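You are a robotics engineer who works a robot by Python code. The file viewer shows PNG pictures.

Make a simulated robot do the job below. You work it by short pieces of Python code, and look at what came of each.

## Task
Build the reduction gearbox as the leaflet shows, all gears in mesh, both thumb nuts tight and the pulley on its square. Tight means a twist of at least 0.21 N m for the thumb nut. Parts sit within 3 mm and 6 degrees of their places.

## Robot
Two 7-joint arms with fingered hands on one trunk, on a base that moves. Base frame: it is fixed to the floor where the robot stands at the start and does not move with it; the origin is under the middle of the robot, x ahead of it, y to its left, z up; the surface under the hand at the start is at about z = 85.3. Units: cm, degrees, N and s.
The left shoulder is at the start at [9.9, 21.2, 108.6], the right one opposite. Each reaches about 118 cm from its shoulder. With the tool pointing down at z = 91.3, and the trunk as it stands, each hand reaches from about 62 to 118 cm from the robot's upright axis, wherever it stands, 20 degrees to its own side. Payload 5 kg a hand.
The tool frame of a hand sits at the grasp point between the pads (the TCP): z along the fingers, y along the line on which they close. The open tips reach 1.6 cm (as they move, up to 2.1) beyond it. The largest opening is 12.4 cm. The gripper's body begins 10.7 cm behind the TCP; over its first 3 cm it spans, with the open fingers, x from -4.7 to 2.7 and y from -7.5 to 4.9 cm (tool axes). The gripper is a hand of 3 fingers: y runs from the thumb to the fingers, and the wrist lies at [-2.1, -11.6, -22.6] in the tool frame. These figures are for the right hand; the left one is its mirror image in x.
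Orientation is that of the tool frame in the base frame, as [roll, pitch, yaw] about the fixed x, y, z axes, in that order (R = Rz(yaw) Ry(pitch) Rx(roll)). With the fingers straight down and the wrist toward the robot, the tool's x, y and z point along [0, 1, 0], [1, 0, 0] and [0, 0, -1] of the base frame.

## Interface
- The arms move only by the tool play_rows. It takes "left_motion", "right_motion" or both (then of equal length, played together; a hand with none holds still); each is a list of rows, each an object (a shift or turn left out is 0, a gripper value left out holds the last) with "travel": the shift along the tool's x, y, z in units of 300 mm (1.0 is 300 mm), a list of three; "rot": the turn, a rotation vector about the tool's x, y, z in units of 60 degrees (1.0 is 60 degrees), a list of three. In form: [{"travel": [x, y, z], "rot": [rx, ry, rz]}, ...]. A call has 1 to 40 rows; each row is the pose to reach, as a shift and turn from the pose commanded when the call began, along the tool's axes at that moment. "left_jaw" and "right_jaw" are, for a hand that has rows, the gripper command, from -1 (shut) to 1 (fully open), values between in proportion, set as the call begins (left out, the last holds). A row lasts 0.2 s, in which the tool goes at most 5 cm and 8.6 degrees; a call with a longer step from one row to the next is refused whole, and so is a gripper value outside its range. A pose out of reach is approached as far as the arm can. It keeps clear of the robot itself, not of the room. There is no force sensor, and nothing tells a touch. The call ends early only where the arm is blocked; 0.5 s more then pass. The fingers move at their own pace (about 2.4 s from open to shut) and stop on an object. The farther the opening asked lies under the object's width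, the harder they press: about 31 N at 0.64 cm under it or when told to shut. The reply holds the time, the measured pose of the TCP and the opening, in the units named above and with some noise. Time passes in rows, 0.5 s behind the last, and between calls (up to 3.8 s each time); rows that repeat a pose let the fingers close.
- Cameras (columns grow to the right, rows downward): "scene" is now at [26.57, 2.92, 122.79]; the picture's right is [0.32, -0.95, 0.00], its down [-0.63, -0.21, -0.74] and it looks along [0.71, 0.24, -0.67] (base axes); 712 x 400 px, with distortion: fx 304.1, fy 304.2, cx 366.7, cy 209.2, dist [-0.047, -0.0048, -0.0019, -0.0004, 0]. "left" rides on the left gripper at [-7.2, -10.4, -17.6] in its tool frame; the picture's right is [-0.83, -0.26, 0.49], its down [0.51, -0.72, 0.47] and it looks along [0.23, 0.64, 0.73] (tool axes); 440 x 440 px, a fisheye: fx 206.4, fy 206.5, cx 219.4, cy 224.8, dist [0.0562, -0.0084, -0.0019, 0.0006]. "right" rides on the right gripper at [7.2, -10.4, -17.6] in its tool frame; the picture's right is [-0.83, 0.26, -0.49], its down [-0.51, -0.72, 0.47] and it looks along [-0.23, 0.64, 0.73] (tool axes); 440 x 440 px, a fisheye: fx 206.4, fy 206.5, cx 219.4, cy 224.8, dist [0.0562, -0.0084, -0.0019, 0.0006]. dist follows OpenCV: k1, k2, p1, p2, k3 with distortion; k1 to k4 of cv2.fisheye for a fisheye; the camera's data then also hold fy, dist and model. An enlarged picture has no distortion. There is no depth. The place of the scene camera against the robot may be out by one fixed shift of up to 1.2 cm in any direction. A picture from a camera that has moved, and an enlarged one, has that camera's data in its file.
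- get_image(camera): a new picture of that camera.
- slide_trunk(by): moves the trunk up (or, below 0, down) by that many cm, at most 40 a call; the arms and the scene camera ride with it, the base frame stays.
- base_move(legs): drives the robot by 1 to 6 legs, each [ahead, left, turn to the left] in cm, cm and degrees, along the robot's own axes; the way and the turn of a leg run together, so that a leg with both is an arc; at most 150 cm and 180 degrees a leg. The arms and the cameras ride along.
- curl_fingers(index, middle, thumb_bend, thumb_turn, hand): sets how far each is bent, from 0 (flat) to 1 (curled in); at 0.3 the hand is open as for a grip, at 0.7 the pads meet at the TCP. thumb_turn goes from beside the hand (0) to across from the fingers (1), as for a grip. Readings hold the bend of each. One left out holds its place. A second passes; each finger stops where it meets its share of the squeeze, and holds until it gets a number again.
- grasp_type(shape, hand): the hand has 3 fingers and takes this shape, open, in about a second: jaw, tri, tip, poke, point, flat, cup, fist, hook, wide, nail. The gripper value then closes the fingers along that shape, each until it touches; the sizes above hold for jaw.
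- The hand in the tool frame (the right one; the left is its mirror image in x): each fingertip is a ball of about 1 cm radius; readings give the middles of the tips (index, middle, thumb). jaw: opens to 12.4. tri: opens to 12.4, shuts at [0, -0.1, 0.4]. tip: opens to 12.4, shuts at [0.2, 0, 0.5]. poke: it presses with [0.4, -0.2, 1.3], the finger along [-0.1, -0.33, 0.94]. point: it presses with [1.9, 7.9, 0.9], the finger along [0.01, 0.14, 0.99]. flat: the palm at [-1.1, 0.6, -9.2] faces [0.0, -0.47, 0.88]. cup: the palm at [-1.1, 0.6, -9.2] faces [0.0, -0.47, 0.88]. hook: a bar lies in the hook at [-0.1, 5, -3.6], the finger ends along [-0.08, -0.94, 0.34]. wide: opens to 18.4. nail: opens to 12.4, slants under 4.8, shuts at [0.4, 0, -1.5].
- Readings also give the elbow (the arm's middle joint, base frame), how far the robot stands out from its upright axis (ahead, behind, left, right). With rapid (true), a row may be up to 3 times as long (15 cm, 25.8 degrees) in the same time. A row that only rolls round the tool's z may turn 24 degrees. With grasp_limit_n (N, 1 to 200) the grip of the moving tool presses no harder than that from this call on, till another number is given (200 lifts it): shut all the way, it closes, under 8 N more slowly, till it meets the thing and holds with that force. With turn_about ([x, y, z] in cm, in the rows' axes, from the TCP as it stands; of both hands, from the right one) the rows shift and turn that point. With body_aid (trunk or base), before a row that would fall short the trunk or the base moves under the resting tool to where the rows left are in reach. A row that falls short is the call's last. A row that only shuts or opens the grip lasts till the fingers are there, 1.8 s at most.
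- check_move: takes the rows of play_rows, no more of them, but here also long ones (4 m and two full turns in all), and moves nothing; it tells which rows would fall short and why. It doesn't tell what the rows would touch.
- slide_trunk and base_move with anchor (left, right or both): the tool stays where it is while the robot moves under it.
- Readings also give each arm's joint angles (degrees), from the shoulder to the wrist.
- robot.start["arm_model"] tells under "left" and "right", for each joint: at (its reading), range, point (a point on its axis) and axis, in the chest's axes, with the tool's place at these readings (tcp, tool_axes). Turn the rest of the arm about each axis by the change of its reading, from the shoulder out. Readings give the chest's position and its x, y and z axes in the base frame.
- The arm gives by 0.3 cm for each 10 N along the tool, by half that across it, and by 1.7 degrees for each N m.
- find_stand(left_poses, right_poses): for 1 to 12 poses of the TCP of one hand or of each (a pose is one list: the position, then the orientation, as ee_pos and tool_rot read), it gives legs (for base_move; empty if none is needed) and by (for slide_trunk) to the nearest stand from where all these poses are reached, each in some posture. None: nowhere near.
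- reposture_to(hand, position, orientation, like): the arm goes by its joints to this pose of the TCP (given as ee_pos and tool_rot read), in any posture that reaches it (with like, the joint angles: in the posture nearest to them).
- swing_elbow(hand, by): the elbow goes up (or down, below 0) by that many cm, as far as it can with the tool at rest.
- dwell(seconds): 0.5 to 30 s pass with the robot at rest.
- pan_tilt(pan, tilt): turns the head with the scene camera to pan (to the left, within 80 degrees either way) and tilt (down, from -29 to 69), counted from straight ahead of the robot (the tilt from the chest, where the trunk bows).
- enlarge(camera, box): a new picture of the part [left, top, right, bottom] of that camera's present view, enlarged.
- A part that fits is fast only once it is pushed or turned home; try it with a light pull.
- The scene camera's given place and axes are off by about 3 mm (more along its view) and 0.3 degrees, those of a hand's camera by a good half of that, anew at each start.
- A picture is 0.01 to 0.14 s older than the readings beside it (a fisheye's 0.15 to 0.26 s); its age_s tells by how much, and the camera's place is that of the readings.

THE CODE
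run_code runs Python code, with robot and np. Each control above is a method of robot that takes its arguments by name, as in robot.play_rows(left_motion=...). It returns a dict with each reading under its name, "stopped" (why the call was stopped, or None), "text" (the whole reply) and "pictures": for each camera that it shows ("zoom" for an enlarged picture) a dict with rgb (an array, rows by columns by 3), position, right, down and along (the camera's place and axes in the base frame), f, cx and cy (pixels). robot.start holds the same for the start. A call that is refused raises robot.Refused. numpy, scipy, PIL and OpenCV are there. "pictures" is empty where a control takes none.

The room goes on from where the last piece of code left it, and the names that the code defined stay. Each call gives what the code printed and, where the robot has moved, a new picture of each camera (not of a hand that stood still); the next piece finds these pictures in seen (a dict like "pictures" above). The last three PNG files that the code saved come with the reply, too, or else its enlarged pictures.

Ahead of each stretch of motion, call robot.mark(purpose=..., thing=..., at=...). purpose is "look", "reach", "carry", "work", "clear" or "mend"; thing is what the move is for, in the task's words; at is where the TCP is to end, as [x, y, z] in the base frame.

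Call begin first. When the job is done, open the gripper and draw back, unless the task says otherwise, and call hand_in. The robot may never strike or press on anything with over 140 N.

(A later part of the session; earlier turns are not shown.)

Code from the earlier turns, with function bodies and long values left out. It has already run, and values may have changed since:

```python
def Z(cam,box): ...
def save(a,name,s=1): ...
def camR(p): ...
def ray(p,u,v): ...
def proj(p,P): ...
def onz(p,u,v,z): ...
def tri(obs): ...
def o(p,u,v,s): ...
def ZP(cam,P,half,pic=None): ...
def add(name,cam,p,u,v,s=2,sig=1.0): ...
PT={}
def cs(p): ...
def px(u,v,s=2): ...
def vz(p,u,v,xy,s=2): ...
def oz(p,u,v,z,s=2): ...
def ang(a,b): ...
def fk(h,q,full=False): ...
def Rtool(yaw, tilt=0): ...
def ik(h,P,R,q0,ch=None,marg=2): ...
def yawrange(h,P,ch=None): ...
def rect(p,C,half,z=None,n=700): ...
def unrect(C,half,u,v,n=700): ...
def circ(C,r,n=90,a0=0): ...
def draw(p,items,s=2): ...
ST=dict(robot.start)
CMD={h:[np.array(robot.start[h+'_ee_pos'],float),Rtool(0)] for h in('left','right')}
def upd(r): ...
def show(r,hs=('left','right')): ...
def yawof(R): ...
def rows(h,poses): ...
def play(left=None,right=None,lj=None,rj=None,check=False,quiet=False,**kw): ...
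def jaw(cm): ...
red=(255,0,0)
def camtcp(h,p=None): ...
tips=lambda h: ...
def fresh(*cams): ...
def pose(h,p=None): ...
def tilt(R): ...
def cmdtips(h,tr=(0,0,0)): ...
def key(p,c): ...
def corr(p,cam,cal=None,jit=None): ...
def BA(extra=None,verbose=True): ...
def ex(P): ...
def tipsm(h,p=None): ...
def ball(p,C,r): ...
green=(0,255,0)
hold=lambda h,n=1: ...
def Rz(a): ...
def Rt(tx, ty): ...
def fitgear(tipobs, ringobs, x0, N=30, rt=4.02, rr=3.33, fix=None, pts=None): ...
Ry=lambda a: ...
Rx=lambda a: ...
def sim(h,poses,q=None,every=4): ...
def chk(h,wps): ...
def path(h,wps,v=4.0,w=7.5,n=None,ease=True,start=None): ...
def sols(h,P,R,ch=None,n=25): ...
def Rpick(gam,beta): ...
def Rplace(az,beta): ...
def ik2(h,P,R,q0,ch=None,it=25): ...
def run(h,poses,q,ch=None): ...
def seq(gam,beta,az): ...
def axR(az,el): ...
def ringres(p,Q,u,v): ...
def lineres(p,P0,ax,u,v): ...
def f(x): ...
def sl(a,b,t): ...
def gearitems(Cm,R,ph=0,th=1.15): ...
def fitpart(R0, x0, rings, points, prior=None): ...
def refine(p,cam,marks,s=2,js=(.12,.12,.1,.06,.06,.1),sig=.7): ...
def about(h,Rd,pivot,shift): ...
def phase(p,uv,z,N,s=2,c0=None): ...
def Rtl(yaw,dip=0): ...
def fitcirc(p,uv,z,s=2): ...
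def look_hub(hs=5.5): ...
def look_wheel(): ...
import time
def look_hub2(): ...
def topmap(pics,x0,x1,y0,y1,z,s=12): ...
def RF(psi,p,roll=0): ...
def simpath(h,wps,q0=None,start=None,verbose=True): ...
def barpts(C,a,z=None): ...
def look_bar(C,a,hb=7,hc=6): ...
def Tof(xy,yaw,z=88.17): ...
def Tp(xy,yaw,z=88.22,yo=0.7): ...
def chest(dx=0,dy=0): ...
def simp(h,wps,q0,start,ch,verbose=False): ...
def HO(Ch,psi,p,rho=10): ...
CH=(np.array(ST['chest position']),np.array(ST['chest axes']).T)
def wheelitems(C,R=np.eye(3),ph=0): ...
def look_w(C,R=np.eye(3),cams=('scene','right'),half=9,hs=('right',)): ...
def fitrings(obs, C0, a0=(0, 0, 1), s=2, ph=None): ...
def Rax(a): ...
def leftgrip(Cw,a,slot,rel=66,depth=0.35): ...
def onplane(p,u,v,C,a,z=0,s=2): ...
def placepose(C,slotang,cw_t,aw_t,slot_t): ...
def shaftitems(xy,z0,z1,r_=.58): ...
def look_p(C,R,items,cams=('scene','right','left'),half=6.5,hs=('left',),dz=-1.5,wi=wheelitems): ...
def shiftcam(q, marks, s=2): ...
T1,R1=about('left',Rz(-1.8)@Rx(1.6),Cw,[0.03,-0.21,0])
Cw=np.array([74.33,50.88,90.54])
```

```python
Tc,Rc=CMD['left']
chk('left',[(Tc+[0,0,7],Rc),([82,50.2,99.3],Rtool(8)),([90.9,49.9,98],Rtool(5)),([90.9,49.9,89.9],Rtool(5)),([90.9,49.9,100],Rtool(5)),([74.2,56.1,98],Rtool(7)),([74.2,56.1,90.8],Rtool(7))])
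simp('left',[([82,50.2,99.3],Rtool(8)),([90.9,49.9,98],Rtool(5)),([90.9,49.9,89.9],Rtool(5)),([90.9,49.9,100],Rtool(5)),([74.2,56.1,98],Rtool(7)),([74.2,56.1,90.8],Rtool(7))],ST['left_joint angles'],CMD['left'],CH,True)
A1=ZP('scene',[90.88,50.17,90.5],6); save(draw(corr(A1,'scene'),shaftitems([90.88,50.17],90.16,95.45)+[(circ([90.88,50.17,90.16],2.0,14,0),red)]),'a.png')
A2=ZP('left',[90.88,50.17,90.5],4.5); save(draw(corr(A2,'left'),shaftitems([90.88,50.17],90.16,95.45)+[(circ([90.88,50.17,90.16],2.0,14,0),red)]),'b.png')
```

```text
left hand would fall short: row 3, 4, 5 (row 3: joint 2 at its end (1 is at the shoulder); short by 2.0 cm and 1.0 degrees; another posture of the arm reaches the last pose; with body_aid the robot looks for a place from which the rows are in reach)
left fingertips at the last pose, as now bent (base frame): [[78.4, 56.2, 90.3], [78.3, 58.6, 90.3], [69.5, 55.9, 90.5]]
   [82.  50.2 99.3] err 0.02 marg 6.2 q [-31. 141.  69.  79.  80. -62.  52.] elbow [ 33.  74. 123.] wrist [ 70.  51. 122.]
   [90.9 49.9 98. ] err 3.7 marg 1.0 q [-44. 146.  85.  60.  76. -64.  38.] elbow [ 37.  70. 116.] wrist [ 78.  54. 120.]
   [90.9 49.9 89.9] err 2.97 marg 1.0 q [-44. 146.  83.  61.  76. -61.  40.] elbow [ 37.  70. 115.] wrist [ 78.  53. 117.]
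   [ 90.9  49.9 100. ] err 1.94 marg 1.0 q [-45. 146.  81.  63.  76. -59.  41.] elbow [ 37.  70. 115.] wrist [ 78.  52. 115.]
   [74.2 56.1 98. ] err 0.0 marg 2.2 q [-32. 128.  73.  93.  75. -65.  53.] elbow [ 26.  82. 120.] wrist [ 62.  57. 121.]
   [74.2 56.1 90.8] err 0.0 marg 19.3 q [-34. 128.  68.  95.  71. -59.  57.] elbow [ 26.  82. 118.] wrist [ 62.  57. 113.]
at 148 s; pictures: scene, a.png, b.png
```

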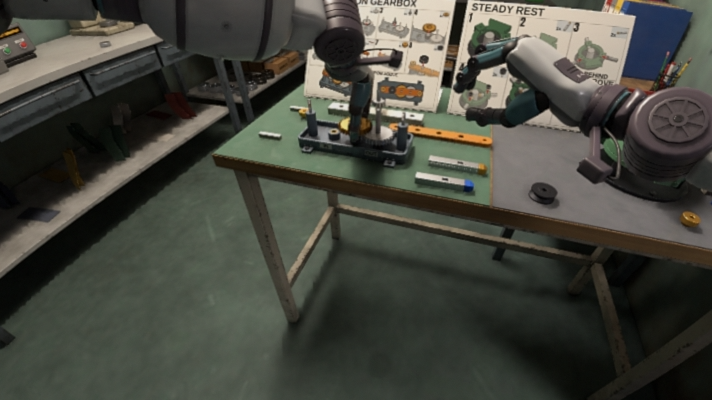

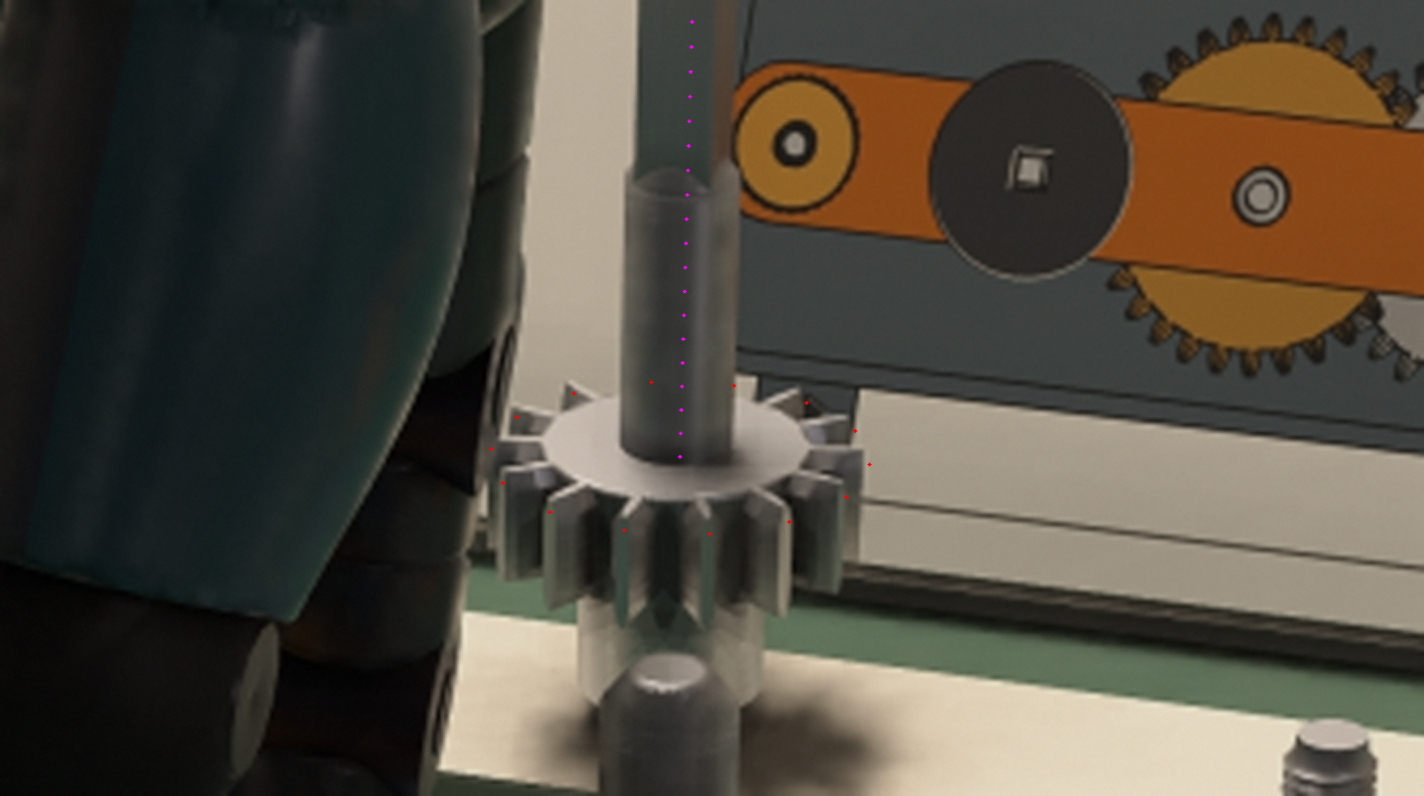

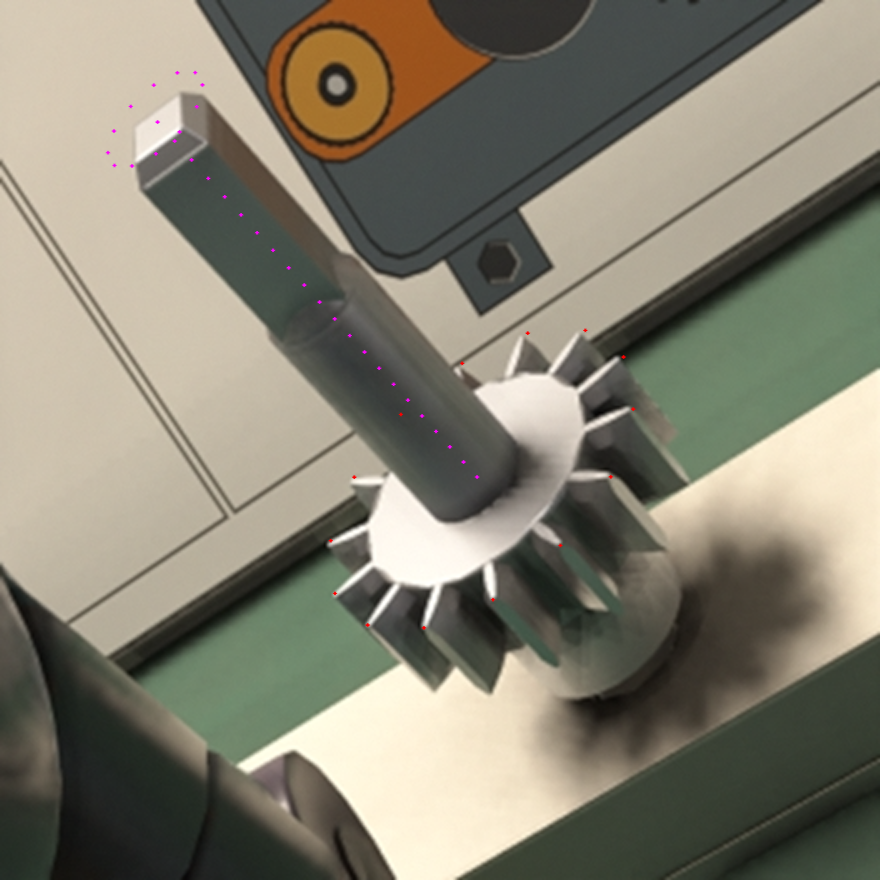

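```python
def yawspan(h,P,q0,ch,y0=0,step=8,minm=2.5):
    Q,w_,e=run(h,[(np.array(P,float),Rtool(y0))]*12,np.array(q0,float),ch)
    q,e=ik(h,P,Rtool(y0),q0,ch)
    if e>.1: return None
    Q,w_,e=run(h,[(np.array(P,float),Rtool(y0))]*6,q,ch); qs=Q[-1]; out=[]
    for sg in(-1,1):
        q=qs; y=y0
        while abs(y-y0)<260:
            q2,e,m_=ik2(h,P,Rtool(y+sg*step),q,ch)
            if e>.1 or np.abs(q2-q).max()>30: break
            q=q2; y+=sg*step
        out.append(y)
    return out,np.round(qs)
qR0=[120,21,-81,92,50,-83,70]; qL0=ST['left_joint angles']
t0=time.time()
for bx,by in ((-13.8,25.2),(-7,25.2),(0,25.2),(-7,32),(0,35),(-7,18),(0,18)):
    ch=chest(bx+13.8,by-25.2)
    print((bx,by),'R@studR',yawspan('right',[74.5,39.7,95.8],qR0,ch),'L@studL',yawspan('left',[74.1,62,95.8],qL0,ch))
    print('     L@IN',ik('left',[90.9,49.9,98],Rtool(13),qL0,ch),'R@nut',ik('right',[68.3,-17.6,87],Rtool(0),qR0,ch)[1].round(2),'R@IN',ik('right',[74.2,56.4,97],Rtool(20),qR0,ch)[1].round(2))
    if time.time()-t0>150: break
```

```text
(-13.8, 25.2) R@studR ([-96, 128], array([129.,  11., -83.,  79.,  57., -84.,  68.])) L@studL ([-112, 104], array([-24., 125.,  58.,  91.,  84., -53.,  40.]))
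     L@IN (array([-50.01, 145.  ,  97.63,  62.75,  62.53, -71.94,  46.85]), np.float64(5.156561510091192)) R@nut 0.0 R@IN 0.0
(-7, 25.2) R@studR ([-120, 168], array([131.,  14., -86.,  91.,  59., -87.,  76.])) L@studL ([-160, 128], array([-17., 119.,  54., 103.,  80., -54.,  45.]))
     L@IN (array([-29.52, 145.  ,  62.21,  75.08,  82.13, -59.74,  57.04]), np.float64(0.001192973276823153)) R@nut 0.0 R@IN 0.0
(0, 25.2) R@studR ([-128, 224], array([135.,  16., -88., 102.,  62., -89.,  85.])) L@studL ([-200, 136], array([-11., 112.,  50., 114.,  77., -58.,  49.]))
     L@IN (array([-22.67, 139.72,  56.68,  89.49,  80.08, -59.79,  65.36]), np.float64(0.006481997040979943)) R@nut 0.0 R@IN 0.01
(-7, 32) R@studR ([-136, 184], array([131.,  22., -85.,  97.,  59., -86.,  74.])) L@studL ([-152, 112], array([-20., 124.,  57., 105.,  77., -56.,  53.]))
     L@IN (array([-51.13, 145.  ,  99.45,  77.56,  59.24, -78.9 ,  56.43]), np.float64(1.6202714866736811)) R@nut 0.0 R@IN 0.0
(0, 35) R@studR ([-128, 224], array([133.,  28., -86., 109.,  61., -89.,  81.])) L@studL ([-200, 120], array([-15., 121.,  55., 117.,  74., -60.,  62.]))
     L@IN (array([-31.03, 145.  ,  69.83,  88.98,  73.93, -69.18,  71.12]), np.float64(0.0003843499109510775)) R@nut 0.0 R@IN 0.0
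(-7, 18) R@studR ([-88, 152], array([132.,   6., -86.,  84.,  59., -87.,  77.])) L@studL ([-152, 144], array([-16., 115.,  52.,  99.,  84., -53.,  35.]))
     L@IN (array([-27.19, 141.25,  57.53,  73.67,  86.03, -55.94,  50.86]), np.float64(6.266687329566068e-05)) R@nut 0.01 R@IN 0.0
(0, 18) R@studR ([-112, 192], array([135.,   8., -89.,  95.,  62., -89.,  87.])) L@studL ([-184, 152], array([ -9., 107.,  49., 109.,  80., -58.,  38.]))
     L@IN (array([-21.97, 134.42,  55.45,  88.18,  81.05, -58.02,  58.61]), np.float64(3.8104176707535824e-05)) R@nut 0.0 R@IN 0.01
at 148 s; pictures: none, as the robot has not moved
```

```python
Tc,Rc=CMD['left']; Ri=Rtool(12.9)
robot.mark(purpose='clear',thing='brass wheel',at=[74.9,49.7,98.6])
r=play(left=hold('left',2)+path('left',[(Tc+[0,0,3],Rc),([74.9,49.7,98.6],Ri)],v=[1.3,2.5]),lj=jaw(8.5))
fresh('scene','right','left')
V=look_p(Cw,np.eye(3),shaftitems(PT['bMID'],92,94.31)+shaftitems(PT['bOUT'],90,95.3),dz=0,hs=(),wi=lambda C,R:wheelitems(C,R,70.3))
```

```text
t 151.1 stopped None
left [74.68, 49.96, 98.54] [-179.7, 0.3, 103.1] open 8.52 cmd [74.9 49.7 98.6] 
  tips [[-0.8, 5.33, 0.52], [1.53, 5.2, 0.43], [0.04, -5.42, 0.3]] q [-20.6, 137.9, 56.1, 93.5, 79.7, -60.8, 67.1] elbow [28.37, 76.19, 127.9]
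at 151 s; pictures: scene, left, a.png, b.png, c.png
```

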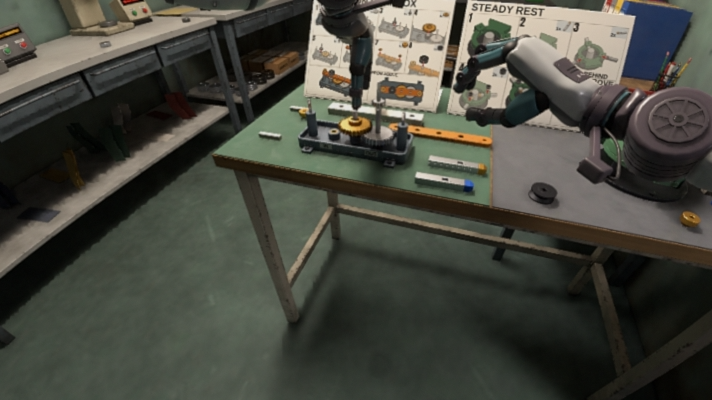

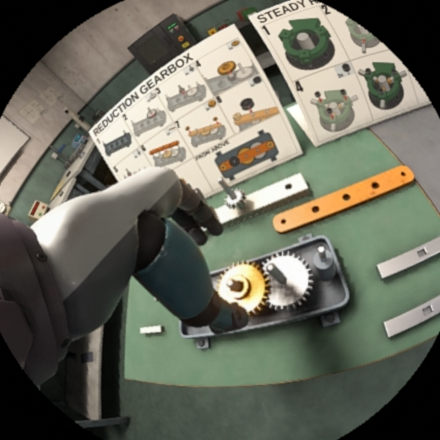

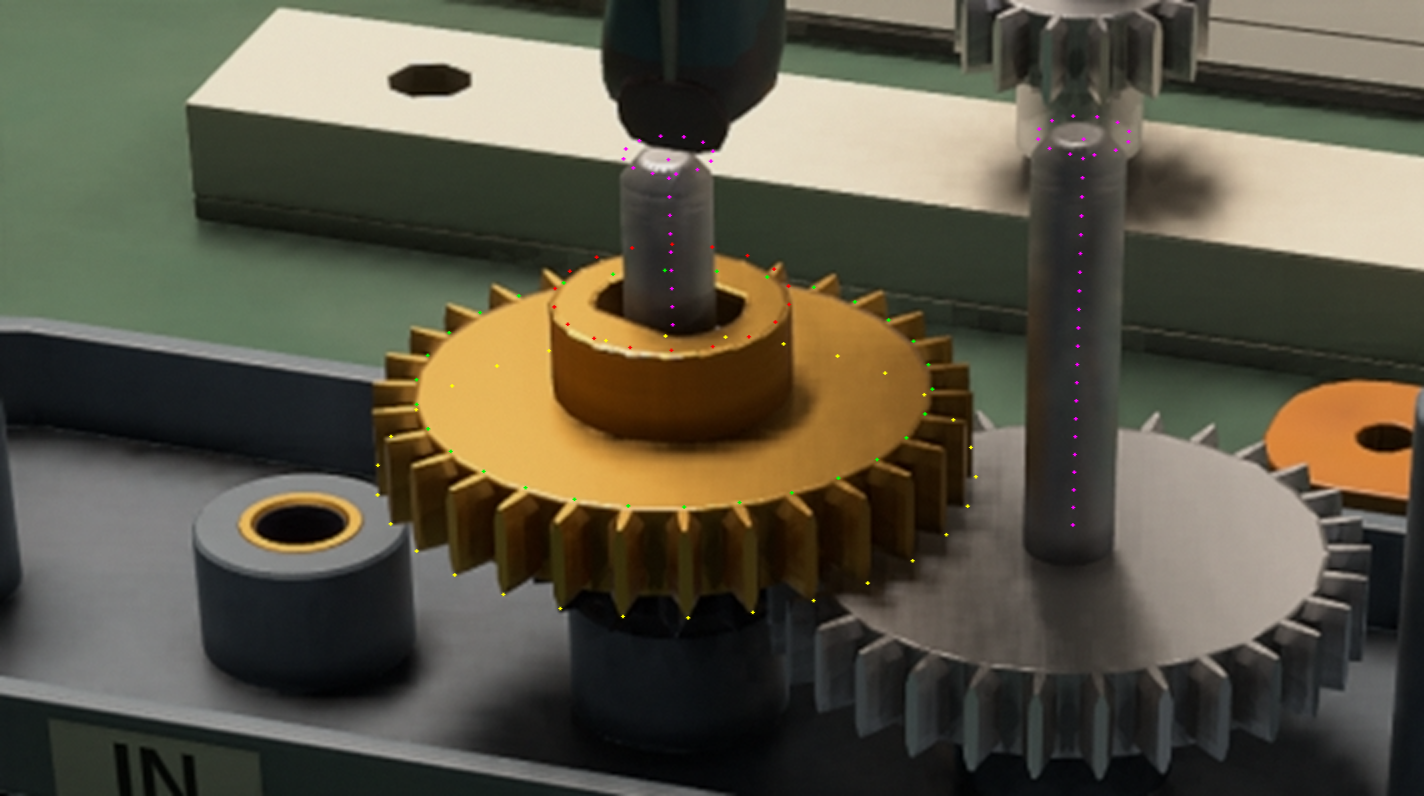

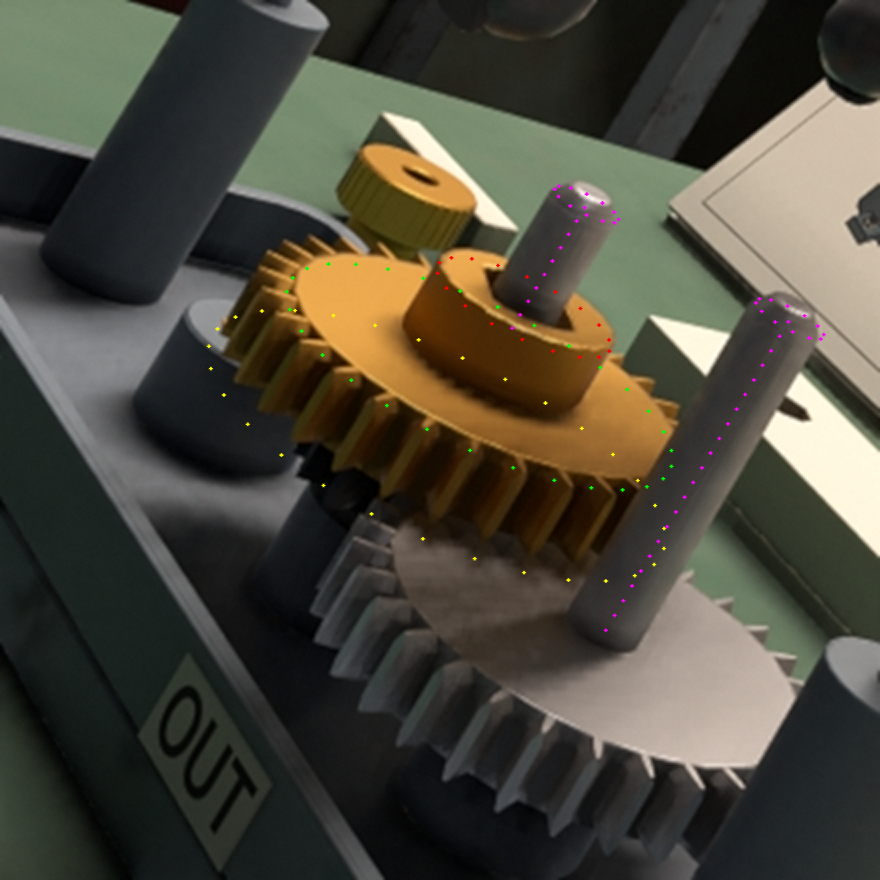

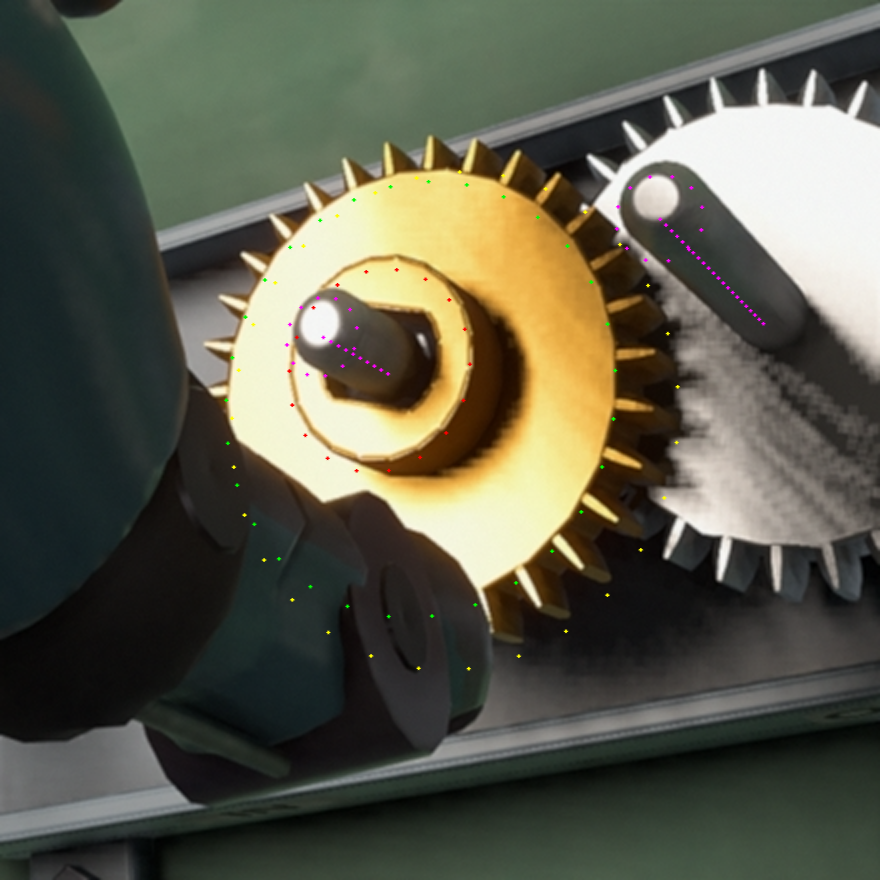

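```python
robot.mark(purpose='reach',thing='input shaft',at=[90.9,50.0,89.9])
before={h:np.array(ST[h+'_ee_pos']) for h in CMD}; c0=np.array(ST['chest position'])
r=upd(robot.base_move(legs=[[14,0,0]])); show(r); print(r['robot x, y, heading'],r['chest position'],r['stopped'])
d=np.mean([np.array(ST[h+'_ee_pos'])-before[h] for h in CMD]+[np.array(ST['chest position'])-c0],0); d[2]=0; print(d,[np.array(ST[h+'_ee_pos'])-before[h] for h in CMD])
for h in CMD: CMD[h][0]=CMD[h][0]+d
CH=(np.array(ST['chest position']),np.array(ST['chest axes']).T)
fresh('scene','right','left')
PI=np.array([90.88,50.17,89.56])
def pinitems(C,R=np.eye(3),ph=0):
    C=np.array(C,float); f=lambda z,r_,n,a0=0: C+circ([0,0,z],r_,n,a0)@R.T
    return [(f(.6,2.0,14,ph),red),(f(.6,1.38,28,ph),green),(C+np.outer(np.arange(-4,5.91,.33),R[:,2]),(255,255,0))]
V=look_p(PI,np.eye(3),[],cams=('scene','left'),half=7,dz=2,wi=pinitems)
```

```text
t 153.1 stopped None
left [88.89, 49.7, 98.67] [-179.8, 0.3, 103.0] open 8.52 cmd [74.9 49.7 98.6] 
  tips [[-0.8, 5.33, 0.52], [1.53, 5.2, 0.43], [0.04, -5.42, 0.3]] q [-20.6, 137.9, 56.1, 93.4, 79.8, -60.8, 67.1] elbow [42.38, 76.03, 127.96]
right [77.06, 26.9, 104.43] [125.9, 0.0, 145.4] open 2.76 cmd [ 63.   27.  104.5] 
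  tips [[0.78, 2.19, 0.49], [-1.63, 2.15, 0.45], [0.16, -2.31, 0.3]] q [134.5, 53.0, -101.3, 116.3, -42.9, -10.2, 135.8] elbow [40.93, -32.17, 113.03]
[0.02, 25.36, -0.2] [8.2, 25.16, 110.12] None
[14.07 -0.17  0.  ] [array([14.21, -0.26,  0.13]), array([14.09, -0.23, -0.02])]
at 153 s; pictures: scene, right, left, a.png, b.png
```

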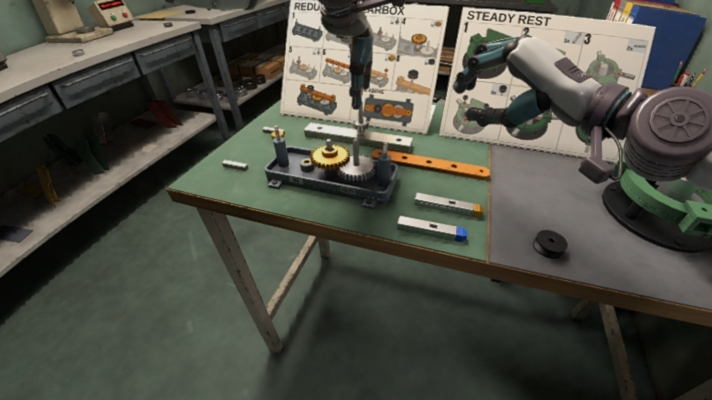

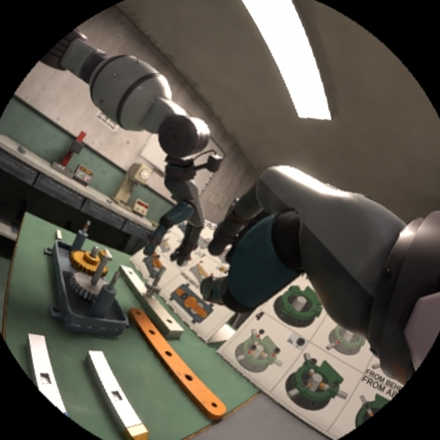

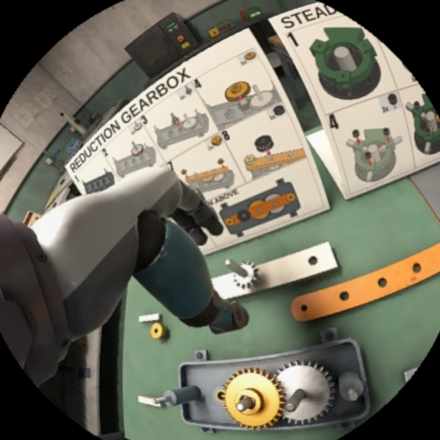

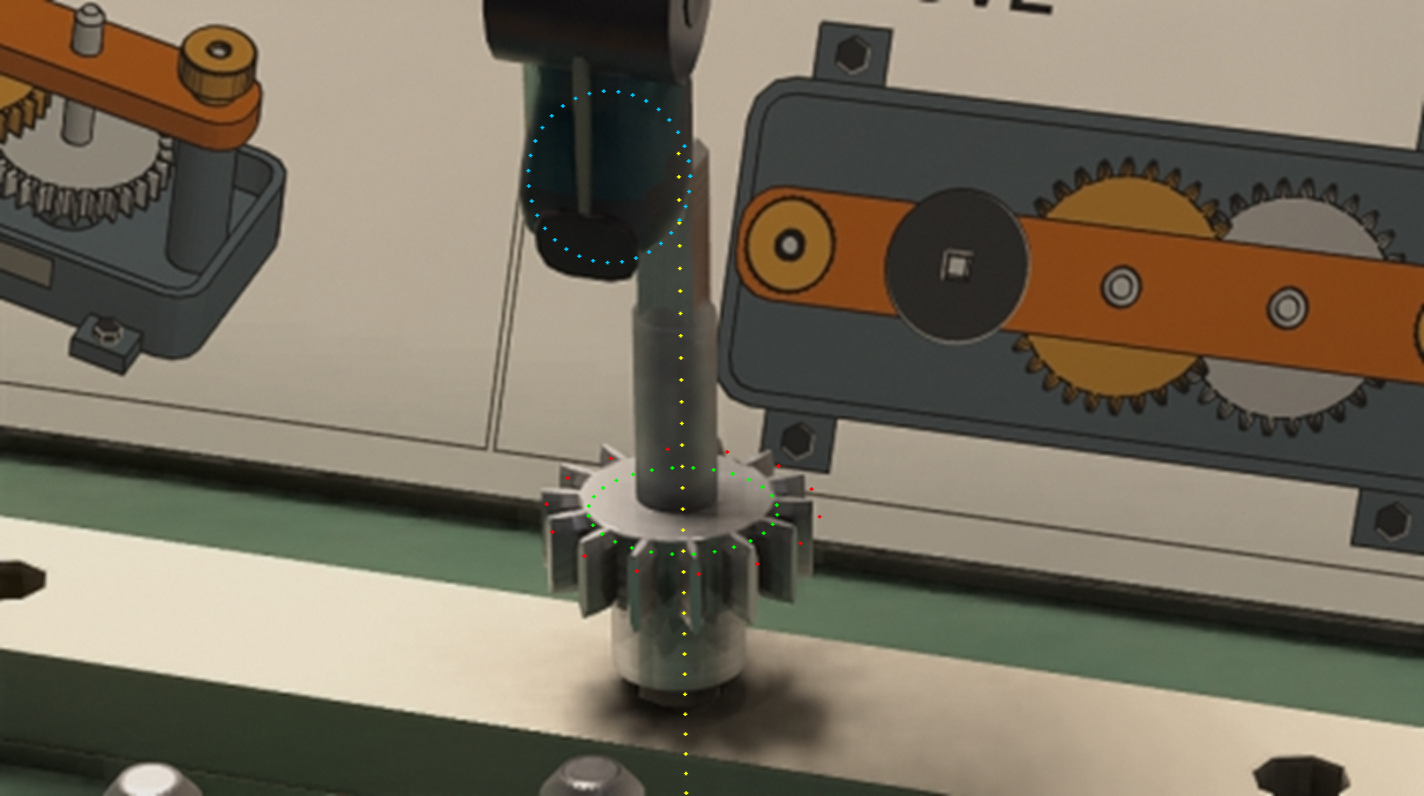

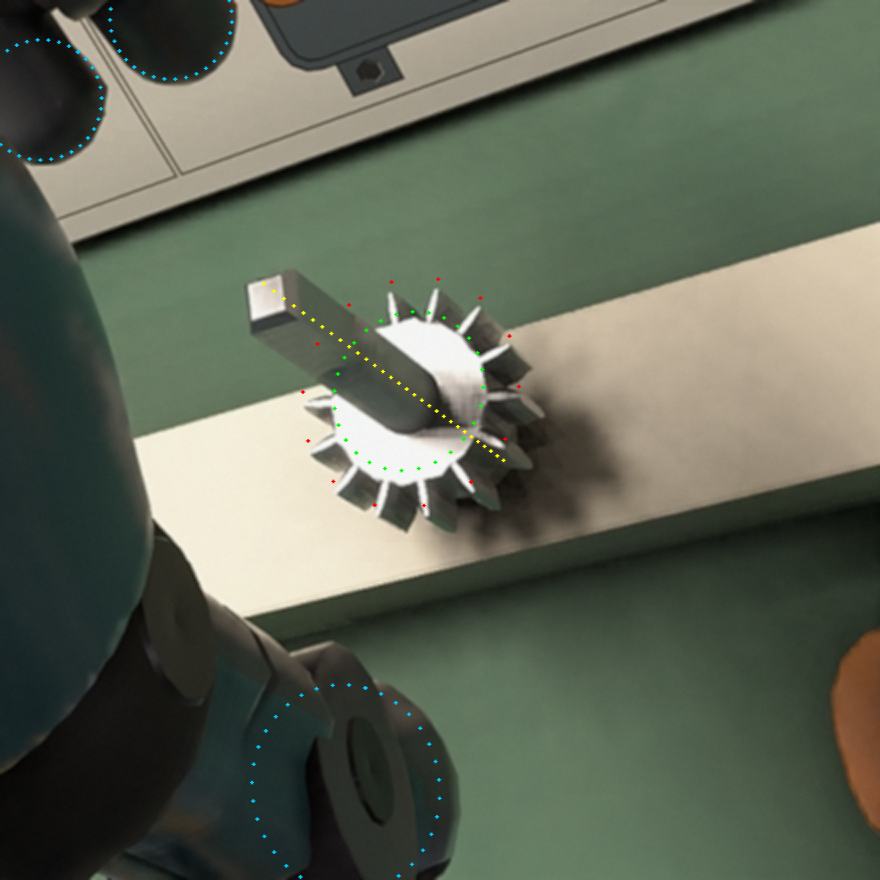

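```python
Ti=np.array([91.12,49.72,89.92])
r=play(left=path('left',[(Ti+[-.2,0,6.5],Ri),(Ti+[0,0,2.5],Ri),(Ti,Ri)],v=[1.6,2,1.1]),lj=jaw(5.2))
fresh('scene','right','left')
V=look_p(PI,np.eye(3),[],half=5,dz=1,wi=pinitems)
d=tipsm('left')-PI; print(d,np.hypot(d[:,0],d[:,1]),np.degrees(np.arctan2(d[:,1],d[:,0])))
```

```text
t 154.8 stopped None
left [91.04, 50.0, 89.99] [-179.8, 0.2, 103.0] open 5.28 cmd [91.12 49.72 89.92] 
  tips [[-0.75, 3.56, 0.5], [1.51, 3.6, 0.43], [0.09, -3.75, 0.32]] q [-26.6, 139.7, 53.2, 91.3, 74.7, -54.7, 71.1] elbow [45.33, 75.12, 124.6]
[[ 3.73 -0.28 -0.07]
 [ 3.26  1.93 -0.  ]
 [-3.58 -1.12  0.13]] [3.74 3.79 3.75] [  -4.36   30.58 -162.62]
at 155 s; pictures: scene, left, a.png, b.png, c.png
```

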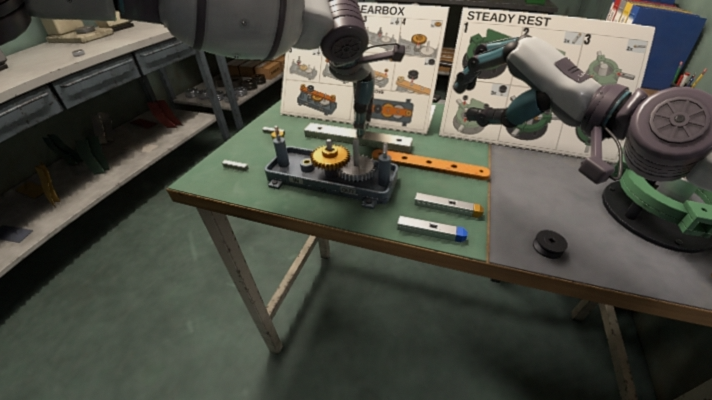

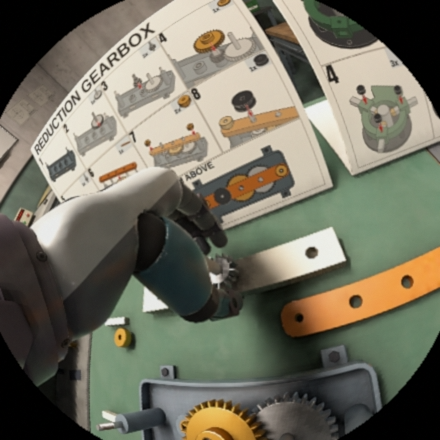

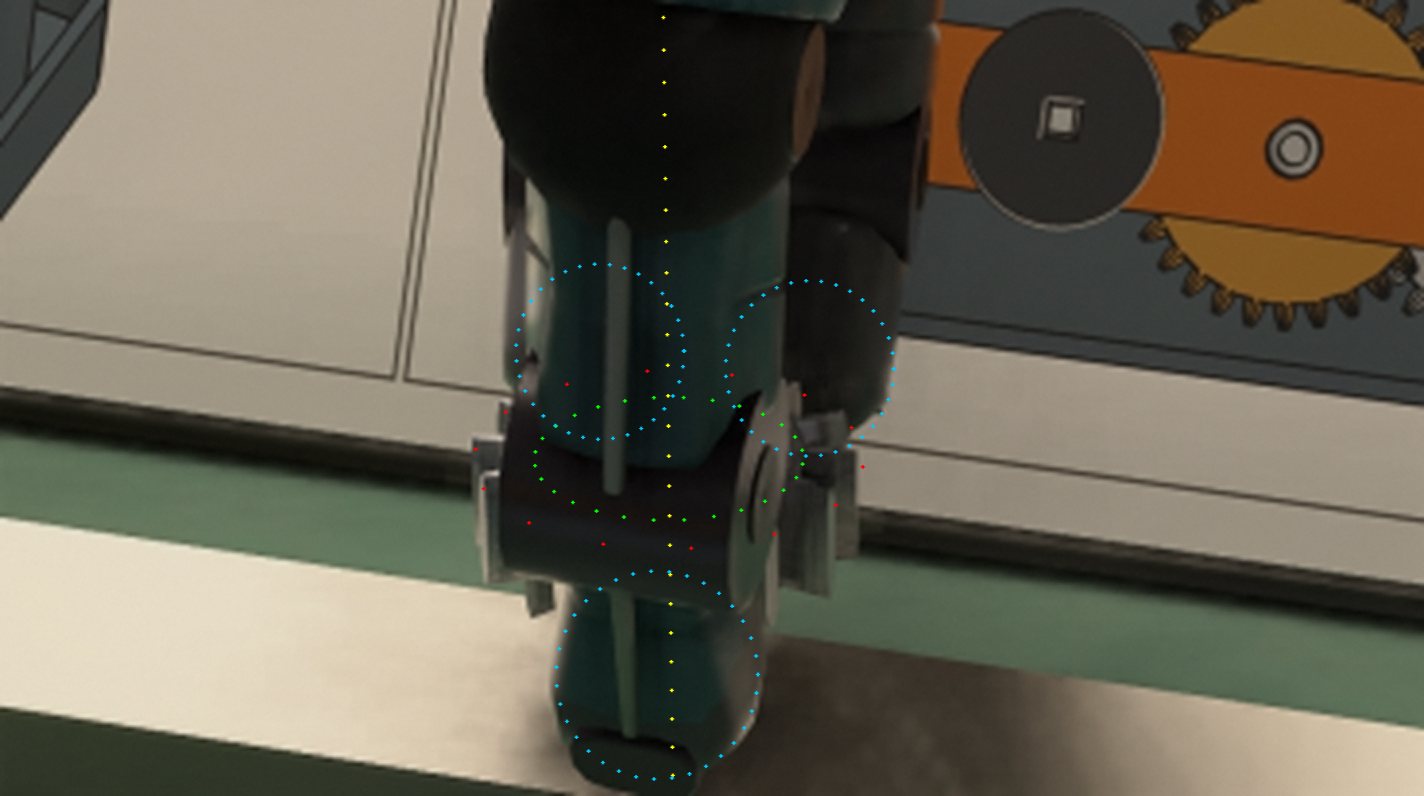

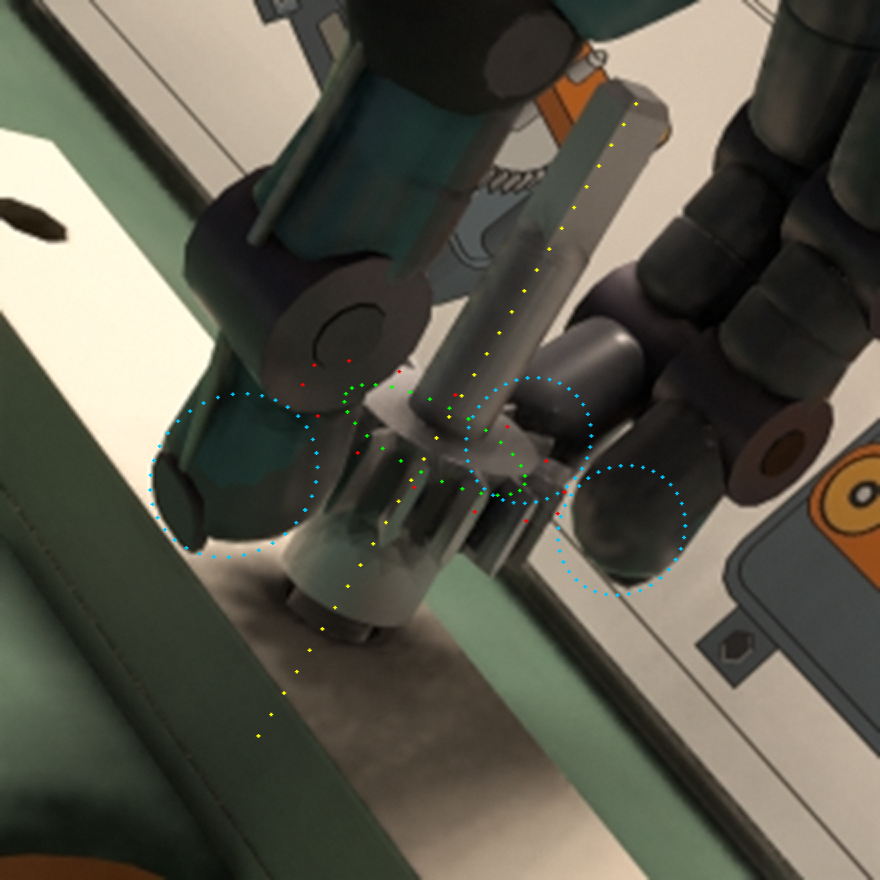

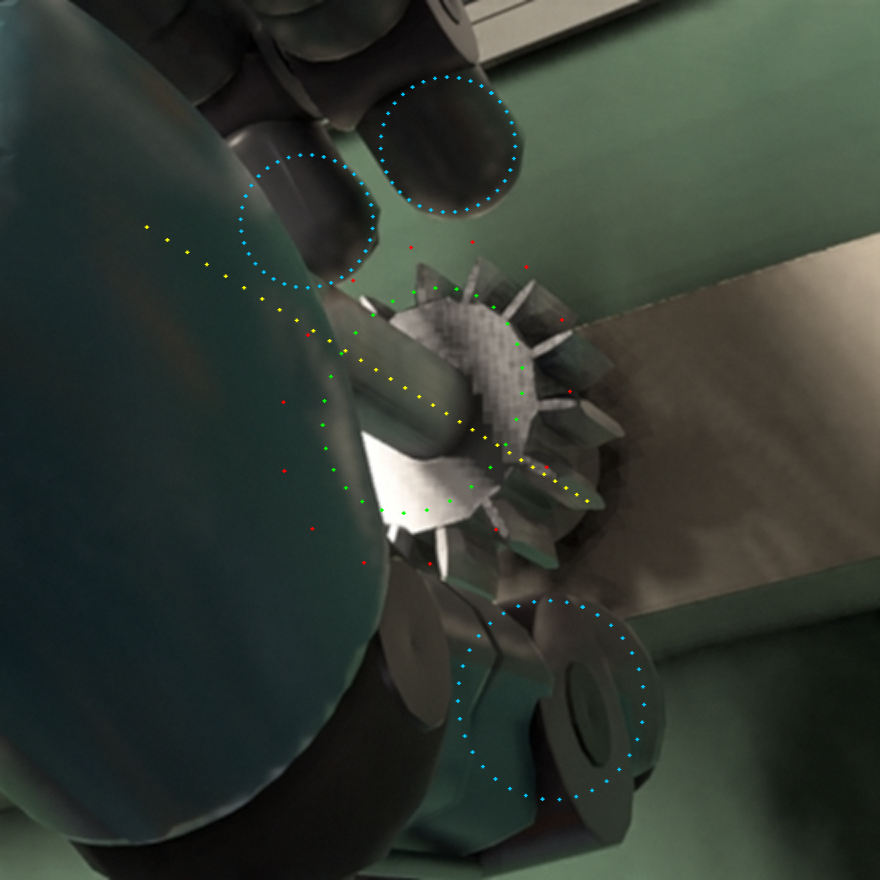

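```python
Ti2=Ti+[-.12,-.08,-.12]
r=play(left=path('left',[(Ti2,Ri)],n=2)+[(Ti2,Ri)]*7,lj=-1,grasp_limit_n=17)
fresh('scene','right','left')
V=look_p(PI,np.eye(3),[],half=5,dz=1,wi=pinitems)
d=tipsm('left')-PI; print(d,np.hypot(d[:,0],d[:,1]),np.degrees(np.arctan2(d[:,1],d[:,0])))
```

```text
t 157.6 stopped None
left [90.91, 49.95, 89.85] [-179.8, 0.3, 103.0] open 3.05 cmd [91.   49.64 89.8 ] 
  tips [[-0.87, 2.25, 0.49], [1.63, 2.43, 0.57], [-0.02, -2.83, 0.37]] q [-26.7, 139.8, 53.2, 91.4, 74.5, -54.7, 71.4] elbow [45.02, 74.77, 124.71]
[[ 2.63 -0.72 -0.29]
 [ 2.24  1.76 -0.37]
 [-2.51 -1.03 -0.17]] [2.72 2.85 2.71] [ -15.25   38.11 -157.81]
at 158 s; pictures: scene, left, a.png, b.png, c.png
```

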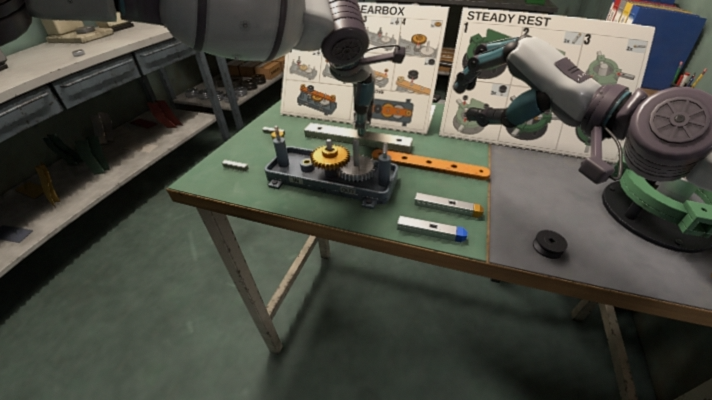

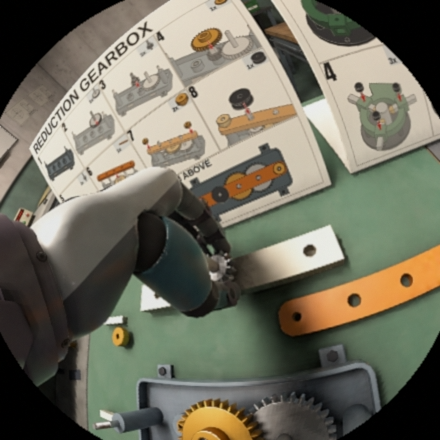

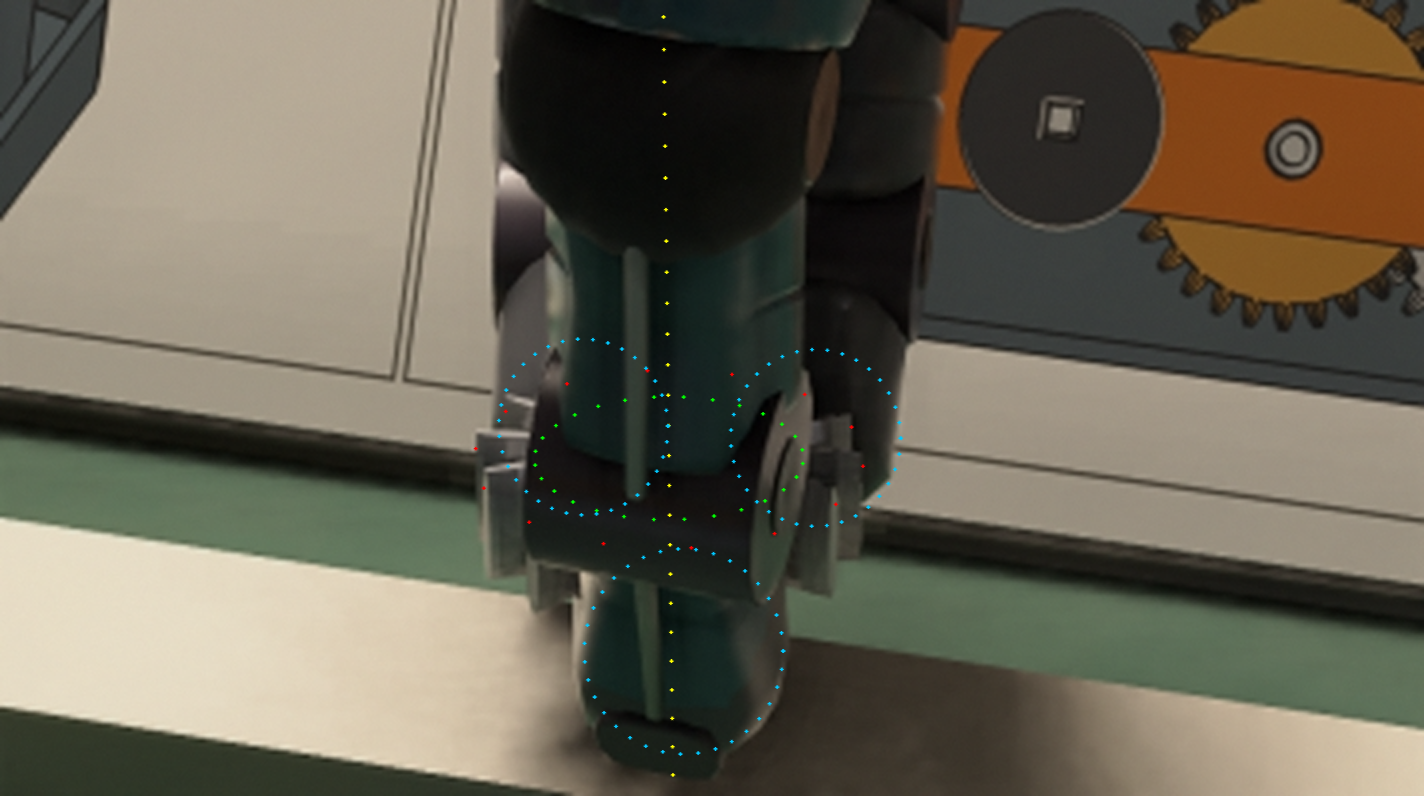

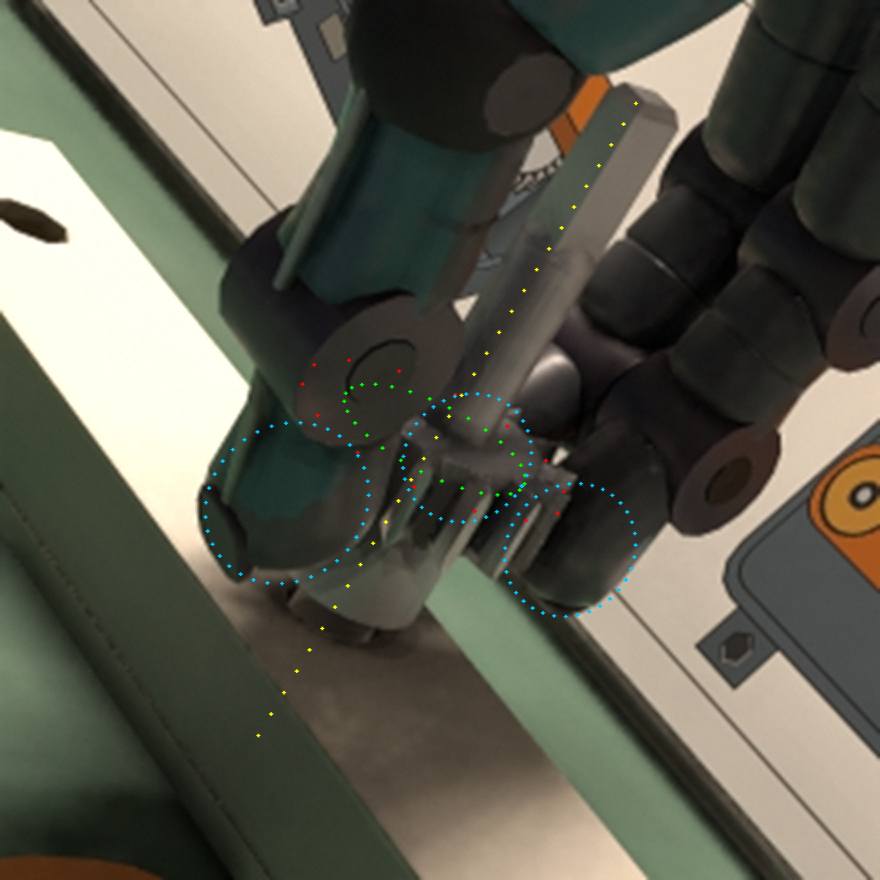

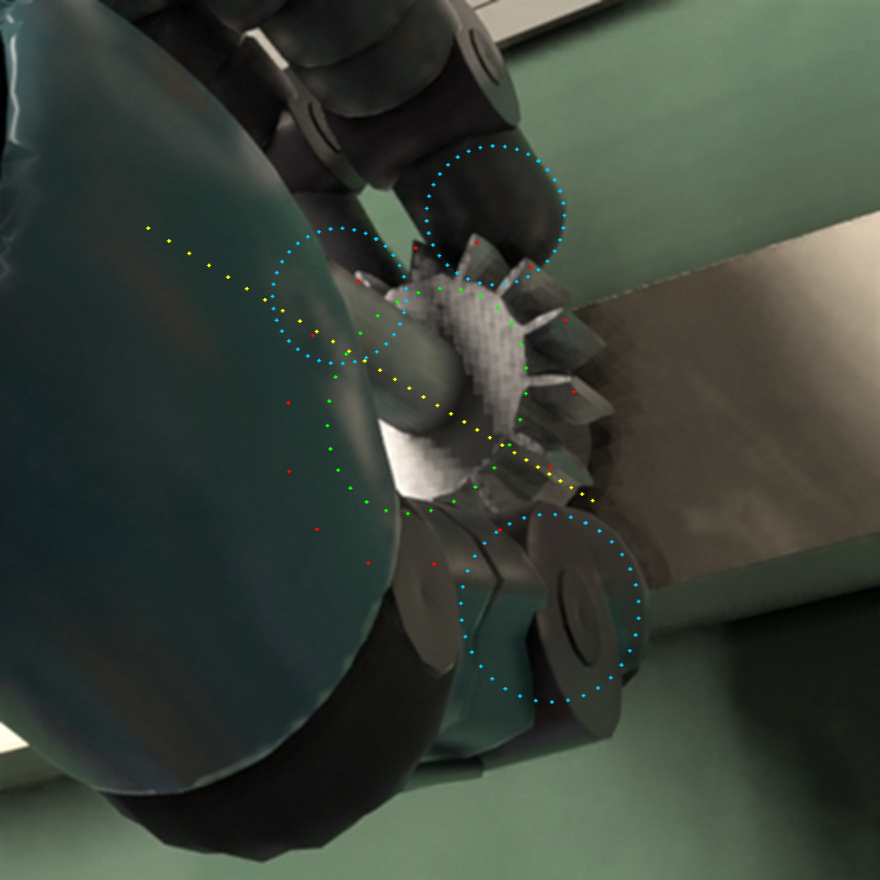

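```python
sh=np.array([74.23-90.88,56.37-50.17,0])
Tq,Rq=about('left',Rz(-6.1),PI,sh)
robot.mark(purpose='carry',thing='input shaft',at=(Tq+[0,0,.87]).tolist())
r=play(left=path('left',[(Ti2+[0,0,2.4],Ri),(Ti2+[-4.5,3.2,4.4],sl(Ri,Rq,.3)),(Tq+[4.8,0,4.4],sl(Ri,Rq,.9)),(Tq+[.6,0,4.1],Rq),(Tq+[0,0,3.45],Rq)],v=[.8,2.2,2.5,2,.7]))
fresh('scene','right','left')
Cp=PI+sh+[0,0,3.45]
V=look_p(Cp,np.eye(3),[(circ(PT['bIN'],.62,12,0),(255,0,255))],half=7,dz=0,wi=lambda C,R:pinitems(C,R,-6.1))
```

```text
t 160.9 stopped None
left [74.38, 56.2, 93.13] [-179.8, 0.3, 97.1] open 2.98 cmd [74.29 55.83 93.25] 
  tips [[-0.75, 2.33, 0.5], [1.63, 2.43, 0.57], [-0.07, -2.68, 0.28]] q [-14.2, 118.3, 50.8, 117.2, 70.6, -60.9, 67.2] elbow [30.88, 87.06, 123.19]
at 161 s; pictures: scene, left, a.png, b.png, c.png
```

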